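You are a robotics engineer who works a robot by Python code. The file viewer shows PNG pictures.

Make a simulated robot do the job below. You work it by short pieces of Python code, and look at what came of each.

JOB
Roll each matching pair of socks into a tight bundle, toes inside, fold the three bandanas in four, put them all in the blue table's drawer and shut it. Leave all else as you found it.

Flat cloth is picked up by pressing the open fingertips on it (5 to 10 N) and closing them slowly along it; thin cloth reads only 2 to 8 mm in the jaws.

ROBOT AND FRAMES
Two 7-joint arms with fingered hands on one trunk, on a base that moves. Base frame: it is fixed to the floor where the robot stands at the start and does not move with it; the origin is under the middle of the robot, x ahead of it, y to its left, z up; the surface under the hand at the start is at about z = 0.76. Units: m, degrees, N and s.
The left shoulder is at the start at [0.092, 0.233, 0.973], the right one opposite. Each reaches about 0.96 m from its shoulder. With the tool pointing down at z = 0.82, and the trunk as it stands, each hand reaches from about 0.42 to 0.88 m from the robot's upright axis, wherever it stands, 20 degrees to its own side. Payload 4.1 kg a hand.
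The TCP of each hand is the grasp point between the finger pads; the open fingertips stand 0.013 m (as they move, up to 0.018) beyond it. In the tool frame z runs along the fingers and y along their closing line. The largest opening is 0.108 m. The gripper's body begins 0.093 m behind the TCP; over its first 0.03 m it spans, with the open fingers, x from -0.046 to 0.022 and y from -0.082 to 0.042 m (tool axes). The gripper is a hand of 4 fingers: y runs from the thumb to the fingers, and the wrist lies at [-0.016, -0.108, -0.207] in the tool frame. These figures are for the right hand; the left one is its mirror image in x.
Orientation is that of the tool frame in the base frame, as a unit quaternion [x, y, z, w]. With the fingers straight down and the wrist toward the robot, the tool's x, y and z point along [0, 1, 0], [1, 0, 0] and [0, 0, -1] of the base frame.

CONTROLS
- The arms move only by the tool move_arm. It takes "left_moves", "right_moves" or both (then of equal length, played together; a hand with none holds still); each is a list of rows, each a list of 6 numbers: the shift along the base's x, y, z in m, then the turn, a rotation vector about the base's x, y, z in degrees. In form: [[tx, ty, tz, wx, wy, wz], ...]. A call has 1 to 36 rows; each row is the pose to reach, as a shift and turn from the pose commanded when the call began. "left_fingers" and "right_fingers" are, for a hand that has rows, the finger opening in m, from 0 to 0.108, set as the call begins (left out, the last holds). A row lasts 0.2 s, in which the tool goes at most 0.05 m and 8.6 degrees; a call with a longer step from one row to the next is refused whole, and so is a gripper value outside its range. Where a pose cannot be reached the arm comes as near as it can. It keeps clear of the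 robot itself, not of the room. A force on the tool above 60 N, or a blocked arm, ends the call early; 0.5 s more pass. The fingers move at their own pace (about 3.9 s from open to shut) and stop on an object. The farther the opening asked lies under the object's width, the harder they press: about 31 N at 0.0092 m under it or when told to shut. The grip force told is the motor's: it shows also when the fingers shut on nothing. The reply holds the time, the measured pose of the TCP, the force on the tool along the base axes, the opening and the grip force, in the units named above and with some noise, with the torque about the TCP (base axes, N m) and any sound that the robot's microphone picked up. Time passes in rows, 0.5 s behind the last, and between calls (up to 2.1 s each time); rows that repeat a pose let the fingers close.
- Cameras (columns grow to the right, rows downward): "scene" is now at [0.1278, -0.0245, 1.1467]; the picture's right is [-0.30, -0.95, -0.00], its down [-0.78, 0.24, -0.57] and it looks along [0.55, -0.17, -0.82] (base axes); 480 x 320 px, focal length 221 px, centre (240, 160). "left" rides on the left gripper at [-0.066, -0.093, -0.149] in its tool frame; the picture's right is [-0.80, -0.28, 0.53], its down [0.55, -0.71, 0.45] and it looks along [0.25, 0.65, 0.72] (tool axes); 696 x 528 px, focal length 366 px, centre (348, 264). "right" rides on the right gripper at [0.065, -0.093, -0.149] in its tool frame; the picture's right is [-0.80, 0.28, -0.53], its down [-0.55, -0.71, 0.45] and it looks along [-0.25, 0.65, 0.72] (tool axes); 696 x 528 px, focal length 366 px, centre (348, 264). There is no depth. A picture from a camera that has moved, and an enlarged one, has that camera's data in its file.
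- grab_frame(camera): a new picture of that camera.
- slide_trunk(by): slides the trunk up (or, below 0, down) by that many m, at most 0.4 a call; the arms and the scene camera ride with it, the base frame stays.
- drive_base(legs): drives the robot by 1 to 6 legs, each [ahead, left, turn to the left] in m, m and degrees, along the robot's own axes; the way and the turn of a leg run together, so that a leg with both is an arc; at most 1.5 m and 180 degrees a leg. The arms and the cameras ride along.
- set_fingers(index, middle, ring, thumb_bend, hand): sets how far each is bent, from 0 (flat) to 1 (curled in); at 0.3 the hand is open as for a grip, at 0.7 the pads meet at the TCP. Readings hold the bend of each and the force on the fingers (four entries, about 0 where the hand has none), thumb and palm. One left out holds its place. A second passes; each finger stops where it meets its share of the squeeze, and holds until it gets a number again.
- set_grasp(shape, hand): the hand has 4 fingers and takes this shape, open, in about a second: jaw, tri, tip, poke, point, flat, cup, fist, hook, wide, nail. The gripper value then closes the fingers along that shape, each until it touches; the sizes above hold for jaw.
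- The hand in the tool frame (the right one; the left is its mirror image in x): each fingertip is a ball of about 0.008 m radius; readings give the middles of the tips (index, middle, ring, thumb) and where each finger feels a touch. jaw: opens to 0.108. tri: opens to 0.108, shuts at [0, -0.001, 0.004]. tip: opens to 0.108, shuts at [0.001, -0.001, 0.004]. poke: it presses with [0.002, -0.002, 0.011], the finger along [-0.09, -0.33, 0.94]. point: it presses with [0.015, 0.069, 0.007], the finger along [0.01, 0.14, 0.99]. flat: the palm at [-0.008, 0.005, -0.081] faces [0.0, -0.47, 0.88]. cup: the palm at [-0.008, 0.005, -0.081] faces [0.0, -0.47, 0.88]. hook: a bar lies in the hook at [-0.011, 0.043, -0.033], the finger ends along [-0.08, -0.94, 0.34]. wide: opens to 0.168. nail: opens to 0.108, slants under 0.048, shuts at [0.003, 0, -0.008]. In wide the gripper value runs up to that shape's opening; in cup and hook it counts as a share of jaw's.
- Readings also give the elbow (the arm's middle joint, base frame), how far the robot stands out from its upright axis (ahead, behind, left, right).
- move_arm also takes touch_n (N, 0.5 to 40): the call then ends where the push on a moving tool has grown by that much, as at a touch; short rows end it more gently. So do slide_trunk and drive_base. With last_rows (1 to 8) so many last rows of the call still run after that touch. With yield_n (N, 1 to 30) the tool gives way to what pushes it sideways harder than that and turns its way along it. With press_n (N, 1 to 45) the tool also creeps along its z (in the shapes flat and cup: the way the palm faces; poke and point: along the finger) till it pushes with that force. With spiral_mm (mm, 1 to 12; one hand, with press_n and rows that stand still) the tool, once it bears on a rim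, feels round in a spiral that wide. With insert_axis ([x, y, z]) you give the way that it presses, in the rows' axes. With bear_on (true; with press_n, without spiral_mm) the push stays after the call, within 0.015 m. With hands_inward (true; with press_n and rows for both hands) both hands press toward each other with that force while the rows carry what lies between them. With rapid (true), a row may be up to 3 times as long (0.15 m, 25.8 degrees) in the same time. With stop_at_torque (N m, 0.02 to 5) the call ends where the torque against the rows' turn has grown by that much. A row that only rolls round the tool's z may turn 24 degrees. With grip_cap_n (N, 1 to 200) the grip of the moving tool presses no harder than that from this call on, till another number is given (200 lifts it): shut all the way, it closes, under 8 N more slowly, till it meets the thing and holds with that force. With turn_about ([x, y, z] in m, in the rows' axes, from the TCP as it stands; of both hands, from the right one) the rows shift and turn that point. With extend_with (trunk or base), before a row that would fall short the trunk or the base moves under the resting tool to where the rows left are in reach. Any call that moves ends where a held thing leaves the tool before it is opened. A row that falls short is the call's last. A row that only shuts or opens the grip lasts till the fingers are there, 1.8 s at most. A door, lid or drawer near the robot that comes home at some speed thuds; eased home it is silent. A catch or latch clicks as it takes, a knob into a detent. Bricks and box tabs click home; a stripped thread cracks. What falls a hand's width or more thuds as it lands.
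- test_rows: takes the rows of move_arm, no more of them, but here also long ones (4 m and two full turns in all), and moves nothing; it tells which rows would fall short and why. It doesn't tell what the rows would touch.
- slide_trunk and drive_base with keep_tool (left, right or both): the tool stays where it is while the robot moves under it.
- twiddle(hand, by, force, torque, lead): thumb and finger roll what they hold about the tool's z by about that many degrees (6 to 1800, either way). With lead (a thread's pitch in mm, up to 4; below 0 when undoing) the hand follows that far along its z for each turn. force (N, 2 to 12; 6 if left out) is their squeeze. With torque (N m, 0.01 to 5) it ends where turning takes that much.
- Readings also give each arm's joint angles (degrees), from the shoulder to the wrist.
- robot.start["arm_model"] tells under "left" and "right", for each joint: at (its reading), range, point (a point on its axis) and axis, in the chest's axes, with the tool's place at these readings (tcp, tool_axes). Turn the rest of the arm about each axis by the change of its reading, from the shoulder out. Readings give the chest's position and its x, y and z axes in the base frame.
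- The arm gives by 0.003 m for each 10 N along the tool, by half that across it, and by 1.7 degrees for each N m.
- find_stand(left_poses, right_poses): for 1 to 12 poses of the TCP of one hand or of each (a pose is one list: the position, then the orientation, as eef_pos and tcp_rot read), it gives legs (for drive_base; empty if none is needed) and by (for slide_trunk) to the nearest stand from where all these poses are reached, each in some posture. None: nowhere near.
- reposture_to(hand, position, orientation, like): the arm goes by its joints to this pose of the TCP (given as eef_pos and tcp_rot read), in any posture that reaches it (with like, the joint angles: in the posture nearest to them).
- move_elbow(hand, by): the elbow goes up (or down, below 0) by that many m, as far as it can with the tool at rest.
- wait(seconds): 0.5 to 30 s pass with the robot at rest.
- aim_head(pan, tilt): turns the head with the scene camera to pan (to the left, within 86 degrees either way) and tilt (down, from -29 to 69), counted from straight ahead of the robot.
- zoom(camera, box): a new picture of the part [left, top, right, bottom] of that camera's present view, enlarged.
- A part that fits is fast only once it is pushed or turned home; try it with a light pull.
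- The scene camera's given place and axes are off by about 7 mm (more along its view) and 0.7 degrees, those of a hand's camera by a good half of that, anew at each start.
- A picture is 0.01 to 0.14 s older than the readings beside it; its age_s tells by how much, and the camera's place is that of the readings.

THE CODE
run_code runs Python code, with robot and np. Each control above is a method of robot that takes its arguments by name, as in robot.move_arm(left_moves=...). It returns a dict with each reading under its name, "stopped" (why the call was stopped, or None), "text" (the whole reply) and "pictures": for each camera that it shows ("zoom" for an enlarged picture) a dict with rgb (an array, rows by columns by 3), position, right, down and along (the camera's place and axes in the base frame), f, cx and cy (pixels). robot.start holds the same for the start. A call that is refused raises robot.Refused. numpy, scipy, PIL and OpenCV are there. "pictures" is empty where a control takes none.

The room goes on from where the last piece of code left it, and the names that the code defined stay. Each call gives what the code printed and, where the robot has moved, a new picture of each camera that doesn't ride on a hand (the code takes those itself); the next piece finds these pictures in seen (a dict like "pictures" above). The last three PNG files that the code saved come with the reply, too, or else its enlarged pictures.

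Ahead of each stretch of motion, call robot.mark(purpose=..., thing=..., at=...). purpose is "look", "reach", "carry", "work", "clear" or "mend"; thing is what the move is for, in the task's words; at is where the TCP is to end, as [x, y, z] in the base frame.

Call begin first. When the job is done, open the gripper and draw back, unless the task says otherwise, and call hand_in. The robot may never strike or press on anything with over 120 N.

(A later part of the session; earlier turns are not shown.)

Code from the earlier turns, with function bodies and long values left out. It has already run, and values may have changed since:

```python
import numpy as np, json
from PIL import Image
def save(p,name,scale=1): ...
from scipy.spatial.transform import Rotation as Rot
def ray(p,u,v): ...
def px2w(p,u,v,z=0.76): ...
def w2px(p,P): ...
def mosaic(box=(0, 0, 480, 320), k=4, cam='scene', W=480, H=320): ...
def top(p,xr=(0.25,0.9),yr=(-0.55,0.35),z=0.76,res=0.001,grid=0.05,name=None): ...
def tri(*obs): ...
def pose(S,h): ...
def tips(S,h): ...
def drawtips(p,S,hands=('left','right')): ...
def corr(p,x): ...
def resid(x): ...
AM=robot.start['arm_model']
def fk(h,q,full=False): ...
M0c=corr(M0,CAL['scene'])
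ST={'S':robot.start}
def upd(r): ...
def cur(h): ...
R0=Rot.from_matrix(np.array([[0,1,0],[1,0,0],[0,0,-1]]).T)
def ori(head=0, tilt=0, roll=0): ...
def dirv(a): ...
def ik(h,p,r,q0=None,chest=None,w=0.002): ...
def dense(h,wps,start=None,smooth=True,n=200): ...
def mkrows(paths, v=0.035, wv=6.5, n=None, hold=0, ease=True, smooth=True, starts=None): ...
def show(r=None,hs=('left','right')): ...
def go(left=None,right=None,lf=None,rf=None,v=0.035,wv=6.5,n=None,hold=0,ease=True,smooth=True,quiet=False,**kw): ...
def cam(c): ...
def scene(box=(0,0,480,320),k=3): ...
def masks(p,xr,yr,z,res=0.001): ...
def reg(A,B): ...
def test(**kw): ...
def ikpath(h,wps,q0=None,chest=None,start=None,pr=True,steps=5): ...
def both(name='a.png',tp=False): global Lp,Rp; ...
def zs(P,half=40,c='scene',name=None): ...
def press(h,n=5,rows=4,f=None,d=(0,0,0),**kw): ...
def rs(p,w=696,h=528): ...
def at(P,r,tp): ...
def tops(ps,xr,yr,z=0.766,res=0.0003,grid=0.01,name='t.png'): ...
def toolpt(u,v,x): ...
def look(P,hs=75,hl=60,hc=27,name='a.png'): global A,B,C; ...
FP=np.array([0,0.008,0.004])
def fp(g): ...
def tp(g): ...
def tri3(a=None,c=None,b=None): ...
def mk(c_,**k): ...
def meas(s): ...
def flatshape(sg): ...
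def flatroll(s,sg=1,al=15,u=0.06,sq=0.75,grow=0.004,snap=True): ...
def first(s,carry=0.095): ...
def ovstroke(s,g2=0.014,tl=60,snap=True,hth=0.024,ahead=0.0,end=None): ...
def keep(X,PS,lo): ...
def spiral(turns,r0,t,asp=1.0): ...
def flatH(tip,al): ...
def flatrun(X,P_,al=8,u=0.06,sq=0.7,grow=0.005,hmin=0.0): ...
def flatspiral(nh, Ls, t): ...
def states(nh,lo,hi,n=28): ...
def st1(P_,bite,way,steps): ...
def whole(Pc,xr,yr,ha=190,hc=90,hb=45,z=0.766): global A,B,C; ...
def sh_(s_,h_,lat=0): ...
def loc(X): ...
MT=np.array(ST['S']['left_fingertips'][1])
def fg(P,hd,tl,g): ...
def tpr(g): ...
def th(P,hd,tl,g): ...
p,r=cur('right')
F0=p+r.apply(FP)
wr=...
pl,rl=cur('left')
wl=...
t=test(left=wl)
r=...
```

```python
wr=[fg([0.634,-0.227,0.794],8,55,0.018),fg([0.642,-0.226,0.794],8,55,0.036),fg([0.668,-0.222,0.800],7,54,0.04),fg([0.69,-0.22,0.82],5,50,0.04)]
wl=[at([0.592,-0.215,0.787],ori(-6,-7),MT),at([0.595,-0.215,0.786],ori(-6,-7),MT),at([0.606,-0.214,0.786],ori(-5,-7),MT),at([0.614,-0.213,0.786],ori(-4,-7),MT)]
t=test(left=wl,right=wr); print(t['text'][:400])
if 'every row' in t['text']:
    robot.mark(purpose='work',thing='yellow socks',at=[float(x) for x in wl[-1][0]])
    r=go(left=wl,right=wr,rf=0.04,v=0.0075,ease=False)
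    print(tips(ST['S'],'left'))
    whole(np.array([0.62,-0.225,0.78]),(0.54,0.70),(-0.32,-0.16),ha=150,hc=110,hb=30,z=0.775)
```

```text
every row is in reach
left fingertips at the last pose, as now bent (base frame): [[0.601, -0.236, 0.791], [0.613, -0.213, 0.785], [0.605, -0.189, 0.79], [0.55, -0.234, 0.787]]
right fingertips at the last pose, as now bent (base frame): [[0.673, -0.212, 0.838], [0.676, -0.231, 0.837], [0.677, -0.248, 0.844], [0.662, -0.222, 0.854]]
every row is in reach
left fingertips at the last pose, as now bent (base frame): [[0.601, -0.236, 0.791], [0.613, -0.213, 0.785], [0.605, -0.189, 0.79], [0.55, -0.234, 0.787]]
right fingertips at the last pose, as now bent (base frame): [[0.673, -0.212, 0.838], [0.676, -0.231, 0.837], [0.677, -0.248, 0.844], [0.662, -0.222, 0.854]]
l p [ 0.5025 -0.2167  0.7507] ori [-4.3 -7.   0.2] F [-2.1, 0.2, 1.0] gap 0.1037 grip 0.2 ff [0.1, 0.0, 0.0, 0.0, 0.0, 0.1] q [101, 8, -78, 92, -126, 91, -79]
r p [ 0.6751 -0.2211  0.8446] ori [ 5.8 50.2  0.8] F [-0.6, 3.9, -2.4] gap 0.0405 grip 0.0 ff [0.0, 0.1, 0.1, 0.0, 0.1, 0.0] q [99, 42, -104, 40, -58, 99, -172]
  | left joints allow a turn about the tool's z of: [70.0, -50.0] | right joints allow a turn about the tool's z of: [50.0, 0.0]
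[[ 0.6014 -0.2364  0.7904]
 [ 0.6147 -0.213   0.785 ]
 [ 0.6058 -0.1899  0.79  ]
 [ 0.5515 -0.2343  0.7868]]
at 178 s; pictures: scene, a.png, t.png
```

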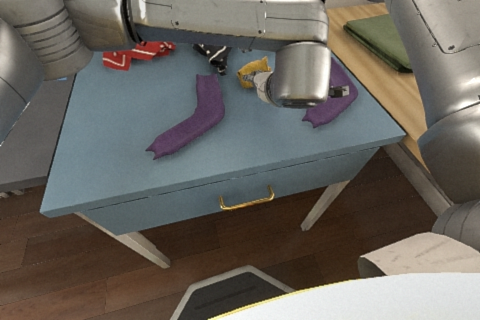

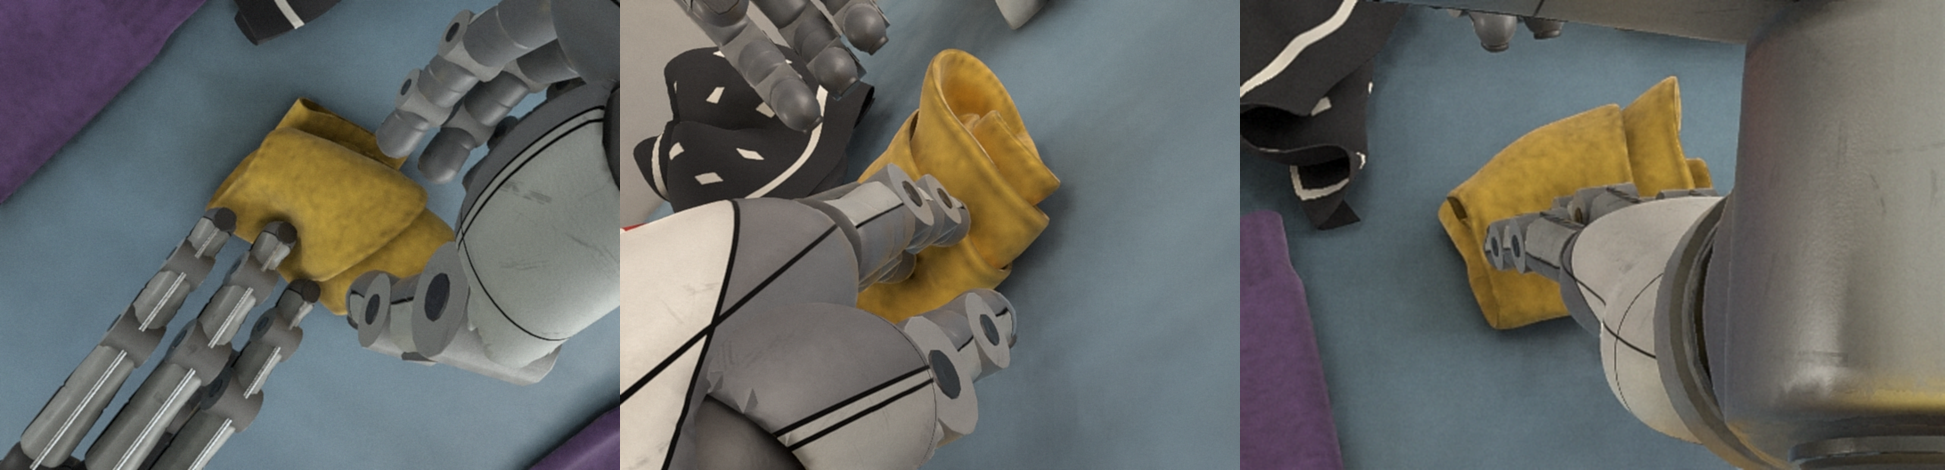

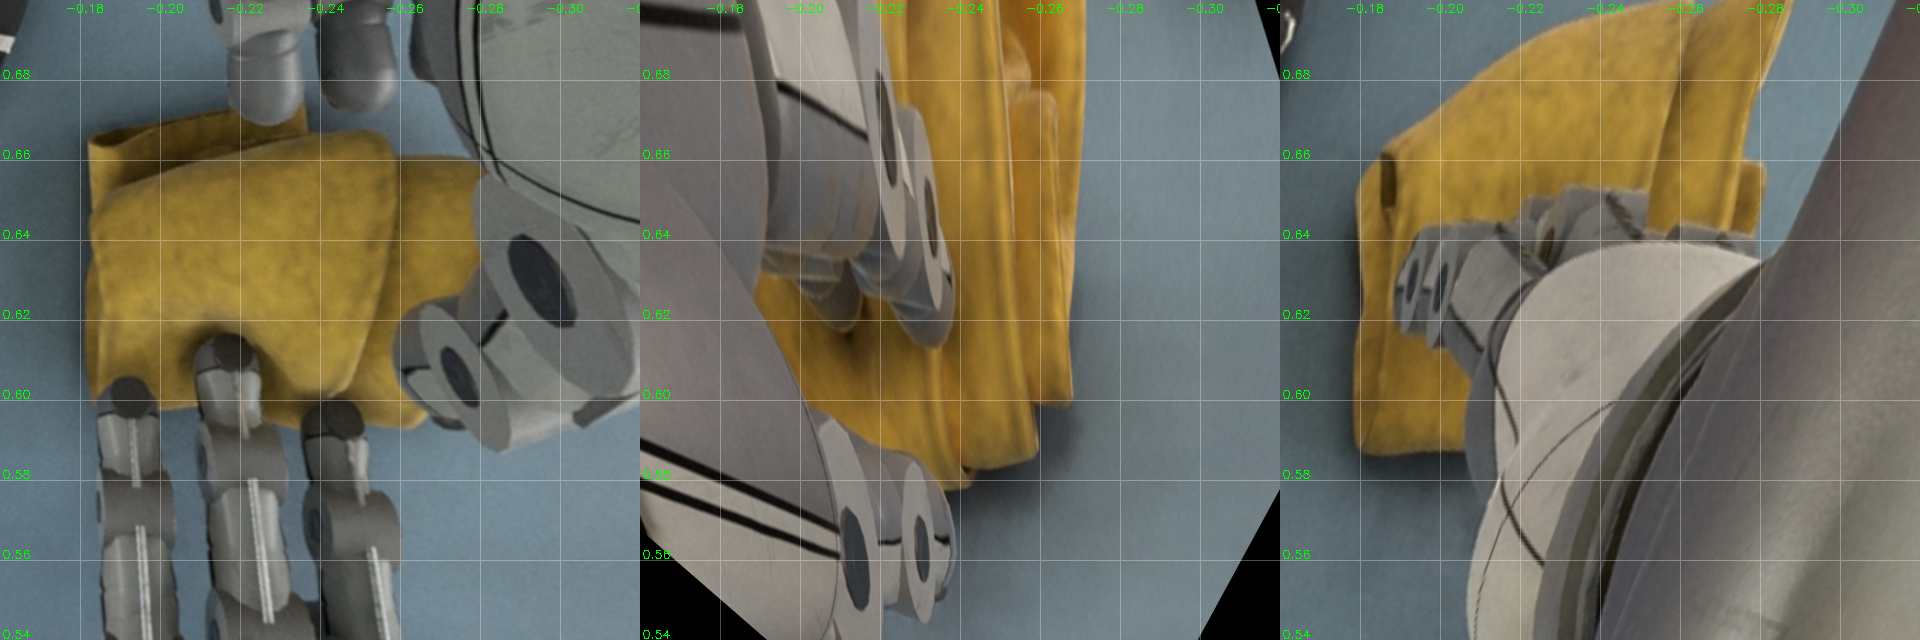

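```python
wl=[at([0.612,-0.218,0.800],ori(-5,-7),MT),at([0.625,-0.232,0.815],ori(-7,-7),MT)]
robot.mark(purpose='work',thing='yellow socks',at=[float(x) for x in wl[-1][0]])
r=go(left=wl,v=0.007,ease=False)
print(tips(ST['S'],'left'))
whole(np.array([0.63,-0.23,0.78]),(0.54,0.70),(-0.32,-0.16),ha=150,hc=110,hb=30,z=0.78)
```

```text
l p [ 0.5129 -0.2296  0.7802] ori [-6.6 -7.2 -0.1] F [0.5, 0.6, 1.4] gap 0.1037 grip 0.0 ff [0.0, 0.0, 0.1, 0.0, 0.1, 0.1] q [102, 8, -75, 90, -125, 90, -84]
  | left joints allow a turn about the tool's z of: [70.0, -20.0]
[[ 0.6109 -0.253   0.8202]
 [ 0.6239 -0.2316  0.8151]
 [ 0.6171 -0.2067  0.8195]
 [ 0.5611 -0.249   0.8164]]
at 180 s; pictures: scene, a.png, t.png
```

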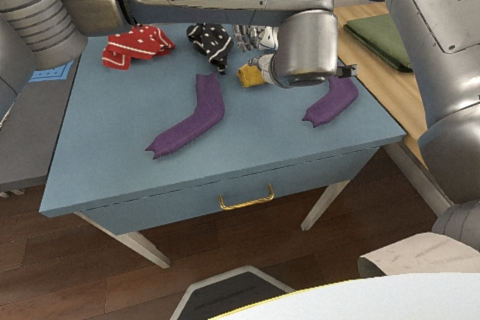

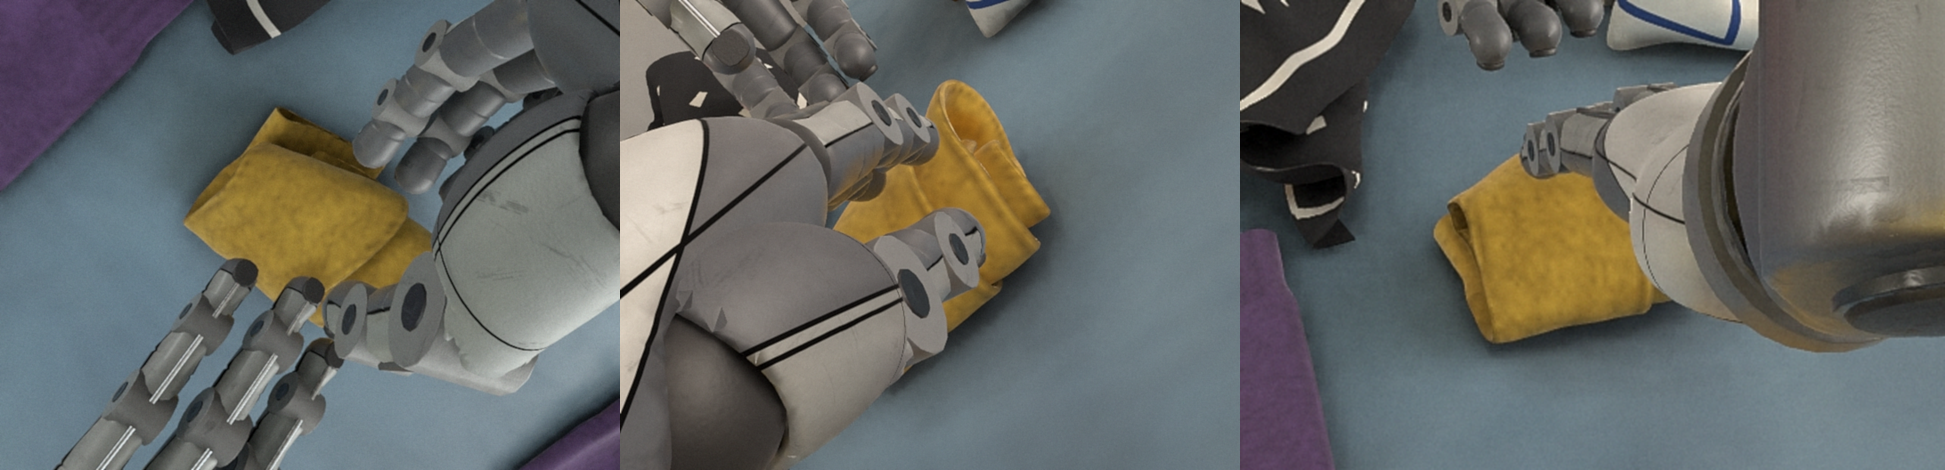

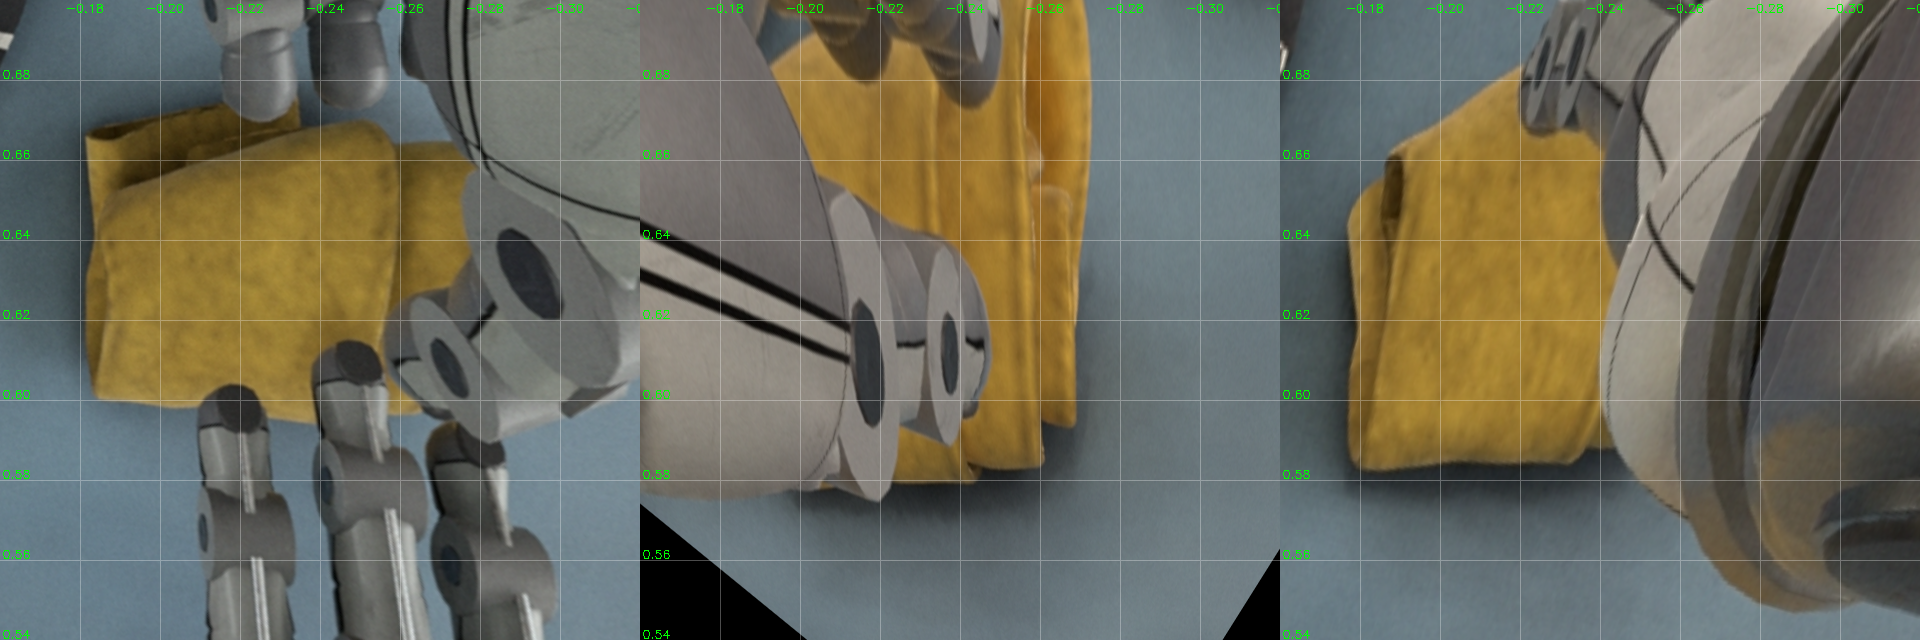

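```python
S=ST['S']; print(S['stands out'],S['robot x, y, heading'],S['trunk travel left (down, up)'],S['chest position'],S['left_elbow'],S['right_elbow'])
top(M0c,xr=(-0.1,1.15),yr=(-1.0,0.8),z=0.76,res=0.0011,grid=0.1,name='t.png')
Image.fromarray(np.asarray(M0c['rgb']).astype(np.uint8)).save('a.png')
```

```text
[0.83, 0.29, 0.31, 0.42] [-0.0006, 0.0012, 0.2] [-0.463, 0.477] [0.0047, -0.0016, 0.9542] [0.455, 0.1211, 1.038] [0.448, -0.343, 1.068]
at 180 s; pictures: t.png, a.png
```

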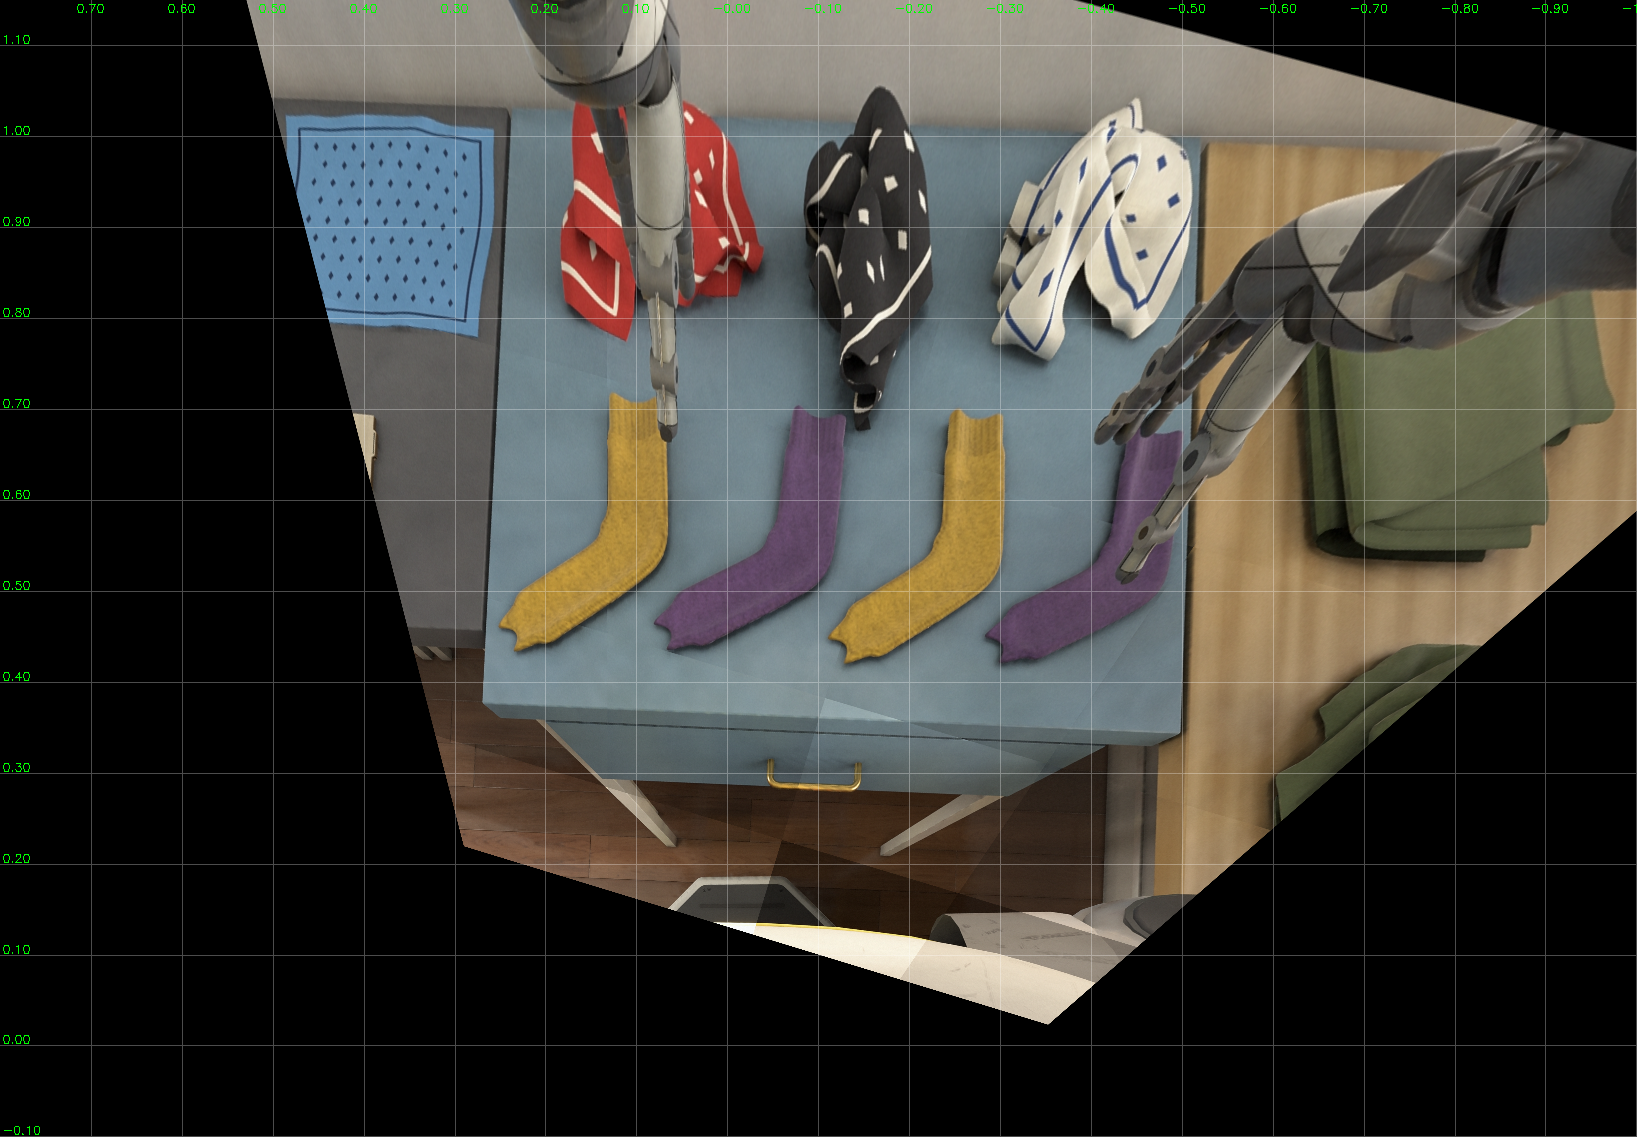

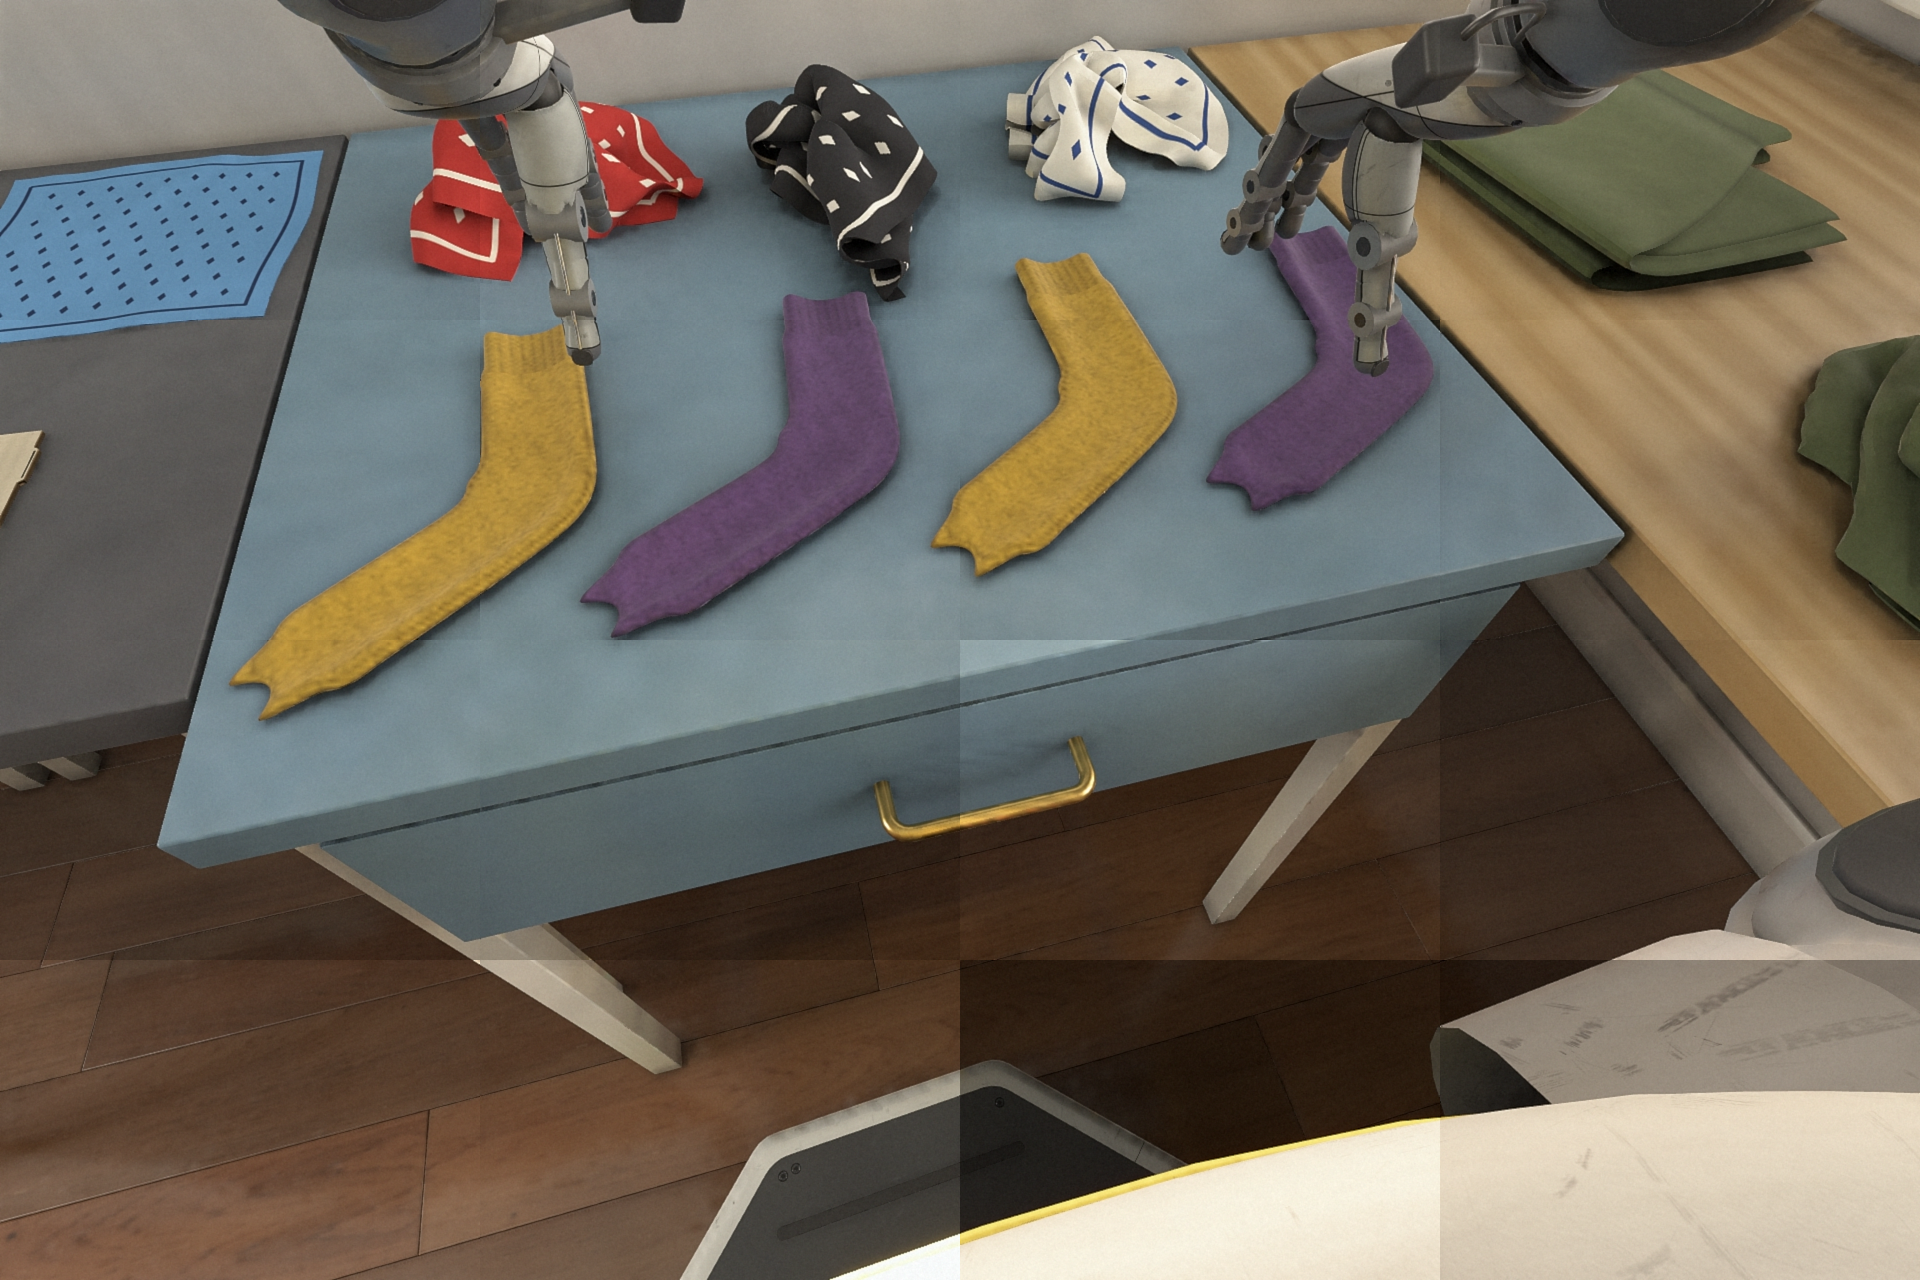

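```python
def chest_at(bx,by,bh,dz=0):
    Rz=Rot.from_euler('z',bh,degrees=True).as_matrix()
    return (np.array([bx,by,0])+Rz@np.array([0.005,-0.002,0.954+dz]),Rz@np.array(ST['S']['chest axes']).T)
pts=[((0.435,-0.295),-62),((0.46,-0.35),-60),((0.49,-0.42),-40),((0.54,-0.455),-15),((0.60,-0.458),-6),((0.655,-0.462),-6)]
for st in [(0,0,0),(0,-0.1,0),(0,-0.1,-12),(0,0,-20)]:
    ch=chest_at(*st); print('stand',st)
    for (x,y),hd in pts:
        o=[]
        for tl in(-30,0,55):
            p,r=at([x,y,0.775 if tl<=0 else 0.785],ori(hd,tl),FP); q,e,ea=ik('right',p,r,[105,50,-115,80,-55,75,-130],ch)
            el=fk('right',q,True)[2][3]; el=ch[0]+ch[1]@el
            o.append('R%d %.3f/%.0f q4 %d q6 %d q7 %d ez %.2f'%(tl,e,ea,q[3],q[5],q[6],el[2]))
        p,r=at([x,y,0.78],ori(min(hd,-25),-7),MT); q,e,ea=ik('left',p,r,[100,10,-77,96,-126,90,-80],ch)
        o.append('L %.3f/%.0f %s'%(e,ea,np.round(q).astype(int).tolist()))
        print('  ',(x,y,hd),' | '.join(o))
```

```text
stand (0, 0, 0)
   (0.435, -0.295, -62) R-30 0.000/0 q4 135 q6 111 q7 -6 ez 1.14 | R0 0.000/0 q4 134 q6 89 q7 -36 ez 1.17 | R55 0.000/0 q4 110 q6 66 q7 -97 ez 1.11 | L 0.000/0 [98, 21, -80, 116, -126, 57, -112]
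   (0.46, -0.35, -60) R-30 0.000/0 q4 137 q6 112 q7 -19 ez 1.13 | R0 0.000/0 q4 130 q6 87 q7 -50 ez 1.15 | R55 0.000/0 q4 101 q6 71 q7 -108 ez 1.10 | L 0.000/0 [98, 14, -78, 104, -124, 57, -116]
   (0.49, -0.42, -40) R-30 0.008/1 q4 141 q6 90 q7 -34 ez 1.19 | R0 0.000/0 q4 126 q6 73 q7 -85 ez 1.11 | R55 0.000/0 q4 83 q6 81 q7 -138 ez 1.10 | L 0.000/0 [103, -5, -75, 85, -128, 71, -102]
   (0.54, -0.455, -15) R-30 0.000/0 q4 136 q6 54 q7 -80 ez 1.07 | R0 0.000/0 q4 113 q6 49 q7 -125 ez 1.10 | R55 0.000/0 q4 65 q6 89 q7 -167 ez 1.09 | L 0.000/0 [106, -17, -72, 61, -128, 75, -101]
   (0.6, -0.458, -6) R-30 0.000/0 q4 124 q6 37 q7 -86 ez 1.07 | R0 0.000/0 q4 100 q6 39 q7 -144 ez 1.10 | R55 0.017/3 q4 52 q6 110 q7 -169 ez 0.98 | L 0.000/0 [104, -17, -72, 51, -127, 70, -109]
   (0.655, -0.462, -6) R-30 0.000/0 q4 114 q6 34 q7 -88 ez 1.07 | R0 0.000/0 q4 89 q6 36 q7 -150 ez 1.10 | R55 0.039/7 q4 44 q6 107 q7 -169 ez 0.99 | L 0.000/0 [103, -19, -69, 38, -126, 64, -120]
stand (0, -0.1, 0)
   (0.435, -0.295, -62) R-30 0.000/0 q4 125 q6 92 q7 -4 ez 1.20 | R0 0.000/0 q4 128 q6 82 q7 -23 ez 1.21 | R55 0.000/0 q4 116 q6 57 q7 -83 ez 1.13 | L 0.000/0 [97, 36, -83, 130, -127, 54, -111]
   (0.46, -0.35, -60) R-30 0.000/0 q4 129 q6 106 q7 -9 ez 1.16 | R0 0.000/0 q4 128 q6 86 q7 -34 ez 1.18 | R55 0.000/0 q4 109 q6 63 q7 -95 ez 1.12 | L 0.000/0 [97, 28, -81, 120, -126, 56, -113]
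   (0.49, -0.42, -40) R-30 0.000/0 q4 141 q6 95 q7 -16 ez 1.20 | R0 0.000/0 q4 130 q6 80 q7 -66 ez 1.14 | R55 0.000/0 q4 93 q6 75 q7 -124 ez 1.11 | L 0.000/0 [100, 8, -77, 105, -129, 75, -95]
   (0.54, -0.455, -15) R-30 0.009/1 q4 141 q6 73 q7 -59 ez 1.14 | R0 0.000/0 q4 122 q6 57 q7 -104 ez 1.12 | R55 0.000/0 q4 75 q6 85 q7 -154 ez 1.10 | L 0.000/0 [103, -2, -76, 86, -128, 81, -91]
   (0.6, -0.458, -6) R-30 0.000/0 q4 133 q6 57 q7 -80 ez 1.07 | R0 0.000/0 q4 109 q6 46 q7 -121 ez 1.12 | R55 0.000/0 q4 58 q6 90 q7 -168 ez 1.08 | L 0.000/0 [101, 0, -76, 78, -128, 75, -99]
   (0.655, -0.462, -6) R-30 0.000/0 q4 122 q6 52 q7 -82 ez 1.06 | R0 0.000/0 q4 98 q6 42 q7 -127 ez 1.12 | R55 0.008/1 q4 38 q6 110 q7 -169 ez 0.98 | L 0.000/0 [99, 0, -76, 69, -127, 69, -108]
stand (0, -0.1, -12)
   (0.435, -0.295, -62) R-30 0.000/0 q4 116 q6 94 q7 -13 ez 1.19 | R0 0.000/0 q4 119 q6 77 q7 -31 ez 1.22 | R55 0.000/0 q4 108 q6 56 q7 -88 ez 1.14 | L 0.000/0 [95, 46, -83, 140, -131, 61, -102]
   (0.46, -0.35, -60) R-30 0.000/0 q4 120 q6 103 q7 -18 ez 1.16 | R0 0.000/0 q4 119 q6 80 q7 -40 ez 1.19 | R55 0.000/0 q4 100 q6 62 q7 -99 ez 1.13 | L 0.000/0 [95, 39, -82, 129, -129, 62, -103]
   (0.49, -0.42, -40) R-30 0.000/0 q4 135 q6 106 q7 -41 ez 1.12 | R0 0.000/0 q4 121 q6 75 q7 -68 ez 1.15 | R55 0.000/0 q4 83 q6 76 q7 -127 ez 1.10 | L 0.000/0 [98, 19, -79, 113, -129, 80, -87]
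   (0.54, -0.455, -15) R-30 0.000/0 q4 136 q6 75 q7 -75 ez 1.06 | R0 0.000/0 q4 113 q6 53 q7 -104 ez 1.13 | R55 0.000/0 q4 63 q6 88 q7 -157 ez 1.08 | L 0.000/0 [100, 10, -78, 95, -128, 86, -84]
   (0.6, -0.458, -6) R-30 0.000/0 q4 124 q6 56 q7 -86 ez 1.04 | R0 0.000/0 q4 100 q6 42 q7 -123 ez 1.13 | R55 0.000/0 q4 37 q6 109 q7 -169 ez 0.99 | L 0.000/0 [98, 13, -79, 89, -128, 80, -91]
   (0.655, -0.462, -6) R-30 0.000/0 q4 113 q6 51 q7 -90 ez 1.03 | R0 0.000/0 q4 88 q6 39 q7 -131 ez 1.12 | R55 0.029/5 q4 30 q6 107 q7 -169 ez 0.99 | L 0.000/0 [97, 14, -79, 81, -127, 74, -99]
stand (0, 0, -20)
   (0.435, -0.295, -62) R-30 0.000/0 q4 121 q6 105 q7 -21 ez 1.15 | R0 0.000/0 q4 118 q6 79 q7 -44 ez 1.19 | R55 0.000/0 q4 96 q6 65 q7 -103 ez 1.12 | L 0.000/0 [95, 39, -81, 131, -130, 68, -97]
   (0.46, -0.35, -60) R-30 0.000/0 q4 122 q6 106 q7 -31 ez 1.14 | R0 0.000/0 q4 115 q6 77 q7 -54 ez 1.18 | R55 0.000/0 q4 86 q6 71 q7 -113 ez 1.11 | L 0.000/0 [95, 33, -81, 120, -129, 66, -101]
   (0.49, -0.42, -40) R-30 0.000/0 q4 131 q6 93 q7 -57 ez 1.10 | R0 0.000/0 q4 112 q6 64 q7 -84 ez 1.14 | R55 0.000/0 q4 66 q6 84 q7 -142 ez 1.08 | L 0.000/0 [98, 15, -79, 100, -128, 81, -89]
   (0.54, -0.455, -15) R-30 0.000/0 q4 124 q6 55 q7 -86 ez 1.04 | R0 0.000/0 q4 99 q6 42 q7 -124 ez 1.13 | R55 0.003/0 q4 38 q6 110 q7 -169 ez 0.98 | L 0.000/0 [100, 5, -78, 80, -128, 85, -87]
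   (0.6, -0.458, -6) R-30 0.000/0 q4 109 q6 38 q7 -103 ez 1.01 | R0 0.000/0 q4 85 q6 35 q7 -148 ez 1.11 | R55 0.045/8 q4 39 q6 105 q7 -169 ez 0.99 | L 0.000/0 [98, 8, -78, 74, -128, 79, -94]
   (0.655, -0.462, -6) R-30 0.000/0 q4 98 q6 34 q7 -108 ez 1.00 | R0 0.000/0 q4 73 q6 36 q7 -158 ez 1.09 | R55 0.071/12 q4 33 q6 101 q7 -169 ez 1.00 | L 0.000/0 [96, 9, -77, 66, -127, 74, -102]
at 180 s; pictures: none, as the robot has not moved
```

```python
pts=[((0.45,0.062),-62),((0.476,0.008),-60),((0.506,-0.062),-40),((0.556,-0.097),-15),((0.616,-0.10),-6),((0.67,-0.104),-6)]
for st in [(0,0,0),(0,0.1,0)]:
    ch=chest_at(*st); print('stand',st)
    for (x,y),hd in pts:
        o=[]
        for tl in(-30,0,55):
            p,r=at([x,y,0.775 if tl<=0 else 0.785],ori(hd,tl),FP); q,e,ea=ik('right',p,r,[105,50,-115,80,-55,75,-100],ch)
            el=fk('right',q,True)[2][3]; el=ch[0]+ch[1]@el
            o.append('R%d %.3f/%.0f %s'%(tl,e,ea,np.round(q).astype(int).tolist()))
        p,r=at([x,y,0.78],ori(min(hd,-25),-7),MT); q,e,ea=ik('left',p,r,[100,10,-77,96,-126,90,-80],ch)
        o.append('L %.3f/%.0f %s'%(e,ea,np.round(q).astype(int).tolist()))
        print('  ',(x,y,hd),' | '.join(o))
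print(AM['right']['range'])
```

```text
stand (0, 0, 0)
   (0.45, 0.062, -62) R-30 0.000/0 [140, -10, -121, 83, -62, 96, -28] | R0 0.000/0 [136, 10, -118, 95, -60, 76, -31] | R55 0.000/0 [113, 44, -112, 107, -49, 47, -57] | L 0.000/0 [128, 74, -138, 142, -142, 10, -114]
   (0.476, 0.008, -60) R-30 0.000/0 [137, -4, -123, 92, -69, 93, -26] | R0 0.000/0 [133, 18, -119, 101, -68, 75, -32] | R55 0.000/0 [110, 51, -111, 105, -50, 52, -67] | L 0.000/0 [120, 66, -123, 140, -140, 19, -107]
   (0.506, -0.062, -40) R-30 0.000/0 [127, 13, -116, 113, -100, 97, -22] | R0 0.000/0 [124, 34, -112, 113, -91, 76, -43] | R55 0.000/0 [104, 54, -108, 95, -49, 66, -96] | L 0.000/0 [94, 49, -83, 139, -131, 66, -97]
   (0.556, -0.097, -15) R-30 0.000/0 [115, 34, -110, 129, -134, 98, -39] | R0 0.000/0 [116, 49, -108, 116, -108, 69, -70] | R55 0.000/0 [101, 48, -106, 77, -50, 81, -128] | L 0.000/0 [95, 35, -80, 127, -130, 80, -86]
   (0.616, -0.1, -6) R-30 0.000/0 [108, 45, -106, 126, -147, 87, -56] | R0 0.000/0 [114, 50, -110, 107, -107, 58, -87] | R55 0.000/0 [100, 38, -107, 56, -49, 89, -145] | L 0.000/0 [94, 37, -81, 118, -129, 72, -95]
   (0.67, -0.104, -6) R-30 0.000/0 [107, 45, -106, 117, -148, 79, -61] | R0 0.000/0 [114, 48, -113, 96, -102, 53, -95] | R55 0.000/0 [98, 29, -111, 34, -46, 97, -156] | L 0.000/0 [93, 37, -81, 109, -127, 66, -103]
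stand (0, 0.1, 0)
   (0.45, 0.062, -62) R-30 0.000/0 [138, 0, -124, 102, -68, 90, -19] | R0 0.000/0 [133, 23, -119, 110, -71, 74, -26] | R55 0.000/0 [111, 58, -114, 113, -53, 50, -65] | L 0.000/0 [106, 64, -104, 141, -129, 31, -117]
   (0.476, 0.008, -60) R-30 0.000/0 [133, 8, -125, 108, -79, 91, -17] | R0 0.000/0 [129, 32, -119, 113, -79, 77, -29] | R55 0.000/0 [108, 65, -114, 109, -52, 56, -76] | L 0.000/0 [98, 55, -92, 134, -125, 41, -119]
   (0.506, -0.062, -40) R-30 0.000/0 [118, 28, -115, 127, -112, 105, -21] | R0 0.000/0 [119, 51, -112, 123, -101, 79, -47] | R55 0.000/0 [103, 66, -111, 97, -51, 70, -106] | L 0.000/0 [96, 32, -80, 128, -130, 72, -94]
   (0.556, -0.097, -15) R-30 0.000/0 [112, 51, -115, 139, -146, 95, -44] | R0 0.000/0 [113, 65, -109, 122, -112, 66, -79] | R55 0.000/0 [100, 58, -109, 78, -52, 83, -137] | L 0.000/0 [98, 20, -79, 113, -129, 82, -86]
   (0.616, -0.1, -6) R-30 0.000/0 [103, 63, -106, 132, -155, 80, -63] | R0 0.000/0 [112, 65, -111, 111, -109, 54, -97] | R55 0.000/0 [99, 48, -109, 59, -52, 90, -153] | L 0.000/0 [97, 22, -80, 105, -129, 75, -94]
   (0.67, -0.104, -6) R-30 0.000/0 [101, 62, -105, 122, -155, 72, -68] | R0 0.000/0 [112, 61, -114, 99, -104, 49, -104] | R55 0.000/0 [96, 39, -112, 38, -49, 97, -163] | L 0.000/0 [95, 23, -80, 96, -127, 69, -103]
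[[-66.0, 170.0], [-23.0, 147.0], [-147.0, 147.0], [2.0, 144.0], [-164.0, 164.0], [-115.0, 115.0], [-172.0, 172.0]]
at 180 s; pictures: none, as the robot has not moved
```

```python
wl=[(np.array([0.49,-0.245,0.815]),ori(-20,-5)),(np.array([0.438,-0.300,0.825]),ori(-62,-1.5))]
wr=[(np.array([0.675,-0.30,0.865]),ori(0,32)),(np.array([0.643,-0.458,0.825]),ori(-6,-1.5))]
t=test(left=wl,right=wr)
if 'every row' in t['text']:
    robot.mark(purpose='reach',thing='purple sock',at=[0.643,-0.458,0.825])
    r=go(left=wl,right=wr,rf=0.022)
    r=upd(robot.set_grasp(shape='jaw',hand='left')); show(r)
    Lp=cam('left'); Rp=cam('right'); Sp=scene()
    tops([Lp,Rp,Sp],(0.38,0.72),(-0.54,-0.22),z=0.763,res=0.0005,grid=0.02)
    both()
```

```text
every row is in reach
left fingertips at the last pose, as now bent (base frame): [[0.475, -0.397, 0.855], [0.5, -0.395, 0.849], [0.517, -0.376, 0.853], [0.45, -0.353, 0.856]]
right fingertips at the last pose, as now bent (base frame): [[0.672, -0.452, 0.822], [0.67, -0.471, 0.822], [0.668, -0.488, 0.826], [0.615, -0.457, 0.821]]
l p [ 0.4378 -0.3009  0.8246] ori [-62.2  -1.5  -0.2] F [0.4, 2.2, 0.3] gap 0.1037 grip 0.0 ff [0.1, 0.0, 0.0, 0.0, 0.1, 0.1] q [99, 10, -67, 86, -107, 63, -141]
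r p [ 0.643  -0.4582  0.8248] ori [-6.2 -1.4 -0.2] F [0.0, 3.5, 0.6] gap 0.0211 grip 0.2 ff [0.0, 0.0, 0.0, 0.0, 0.0, 0.0] q [98, 92, -102, 92, -90, 46, -150]
  | left joints allow a turn about the tool's z of: [20.0, -60.0] | right joints allow a turn about the tool's z of: [340.0, -10.0]
l p [ 0.4378 -0.3008  0.8247] ori [-62.2  -1.5  -0.2] F [0.3, 2.2, 0.3] gap 0.1049 grip 0.2 ff [0.1, 0.1, 0.0, 0.0, 0.0, 0.0] q [99, 10, -67, 86, -107, 63, -141]
r p [ 0.6431 -0.458   0.8249] ori [-6.2 -1.4 -0.2] F [-0.1, 3.4, 0.3] gap 0.0211 grip 0.0 ff [0.2, 0.0, 0.0, 0.1, 0.0, 0.1] q [98, 92, -102, 92, -90, 46, -150]
at 184 s; pictures: scene, t.png, a.png
```

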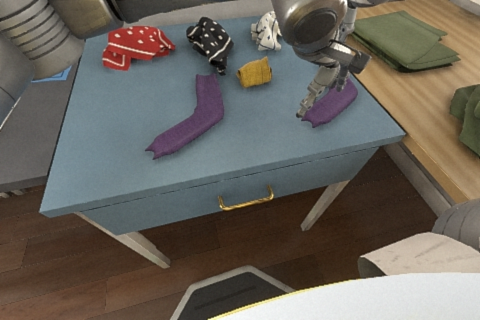

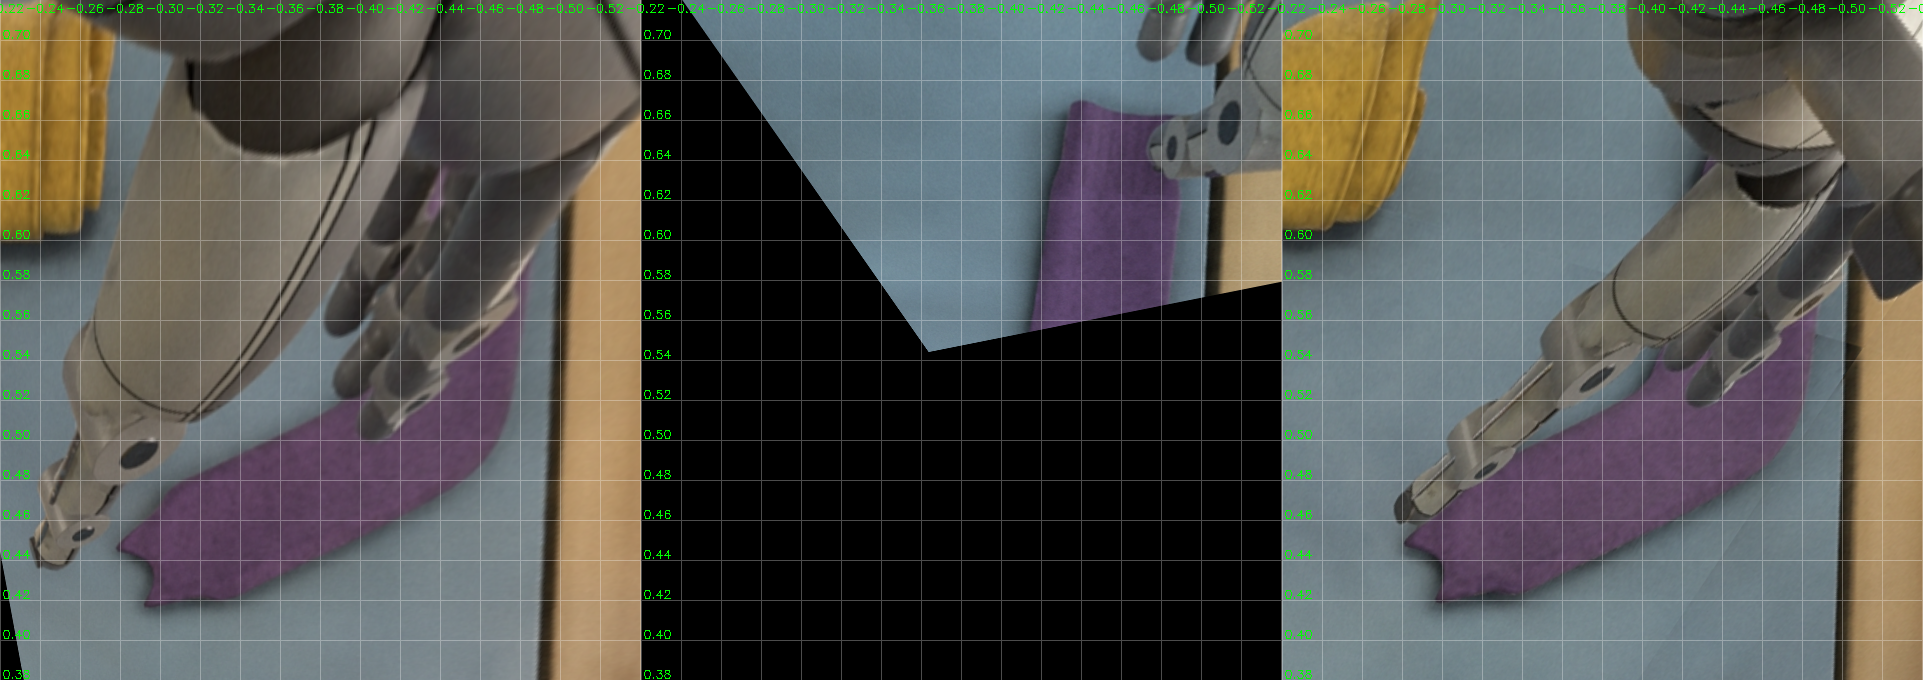

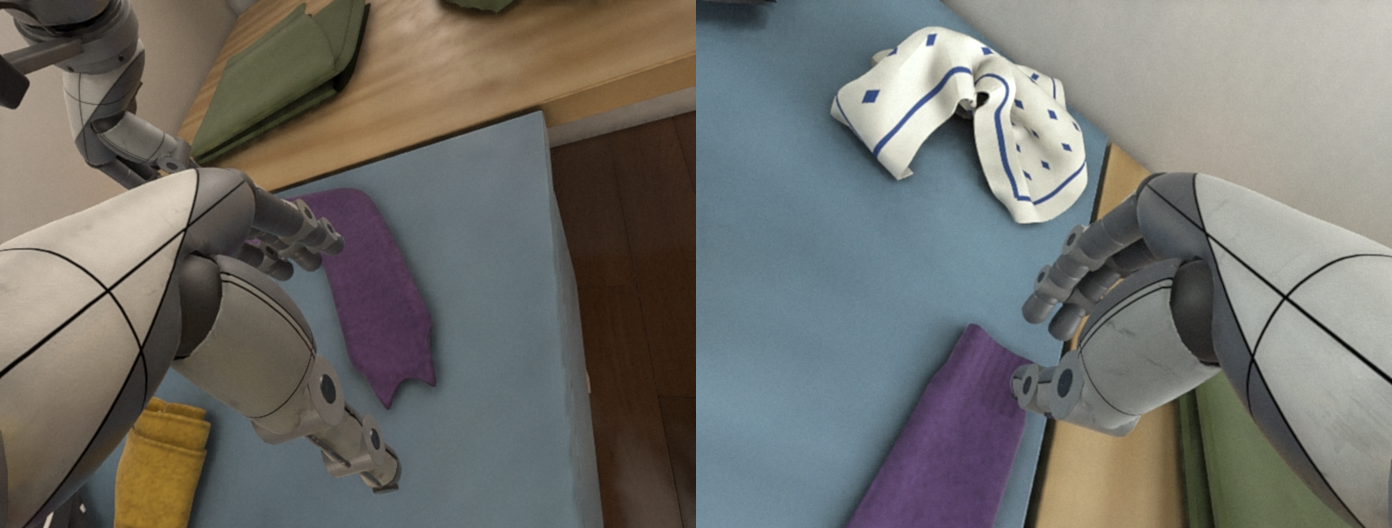

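```python
TL=np.array([0.443,-0.317]); CR=np.array([0.6385,-0.458])
wl=[(np.r_[TL+[-0.001,0.003],0.797],ori(-64,-1.5)),(np.r_[TL,0.7765],ori(-65,-1.5))]
wr=[(np.r_[CR,0.797],ori(-6,-1.5)),(np.r_[CR,0.7765],ori(-6,-1.5))]
robot.mark(purpose='reach',thing='purple sock',at=[0.6385,-0.458,0.775])
r=go(left=wl,right=wr,lf=0.022,v=0.0045,ease=False,n=13)
print(tips(ST['S'],'left'),tips(ST['S'],'right'))
A=zs([0.44,-0.31,0.765],90,'left'); B=zs([0.64,-0.458,0.765],90,'right'); C=zs([0.44,-0.31,0.765],22)
Image.fromarray(np.hstack([rs(A,620,470),rs(B,620,470),rs(C,705,470)])).save('a.png')
```

```text
l p [ 0.4428 -0.3164  0.7763] ori [-64.7  -1.3  -0.1] F [-0.2, 1.0, 2.0] gap 0.0223 grip 0.1 ff [0.1, 0.1, 0.0, 0.1, 0.1, 0.0] q [96, 7, -70, 82, -109, 59, -145]
r p [ 0.6387 -0.4578  0.7764] ori [-6.2 -1.6  0.2] F [0.8, 2.8, 1.7] gap 0.0211 grip 0.0 ff [0.1, 0.0, 0.1, 0.0, 0.0, 0.0] q [96, 91, -106, 94, -94, 39, -145]
  | left joints allow a turn about the tool's z of: [10.0, -50.0] | right joints allow a turn about the tool's z of: [340.0, -10.0]
[[ 0.4434 -0.3375  0.7718]
 [ 0.46   -0.3289  0.7722]
 [ 0.4754 -0.322   0.7764]
 [ 0.4363 -0.2981  0.7732]] [[ 0.6591 -0.4505  0.7737]
 [ 0.6564 -0.4705  0.7733]
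 [ 0.6546 -0.4874  0.7766]
 [ 0.619  -0.4565  0.7724]]
at 187 s; pictures: scene, a.png
```

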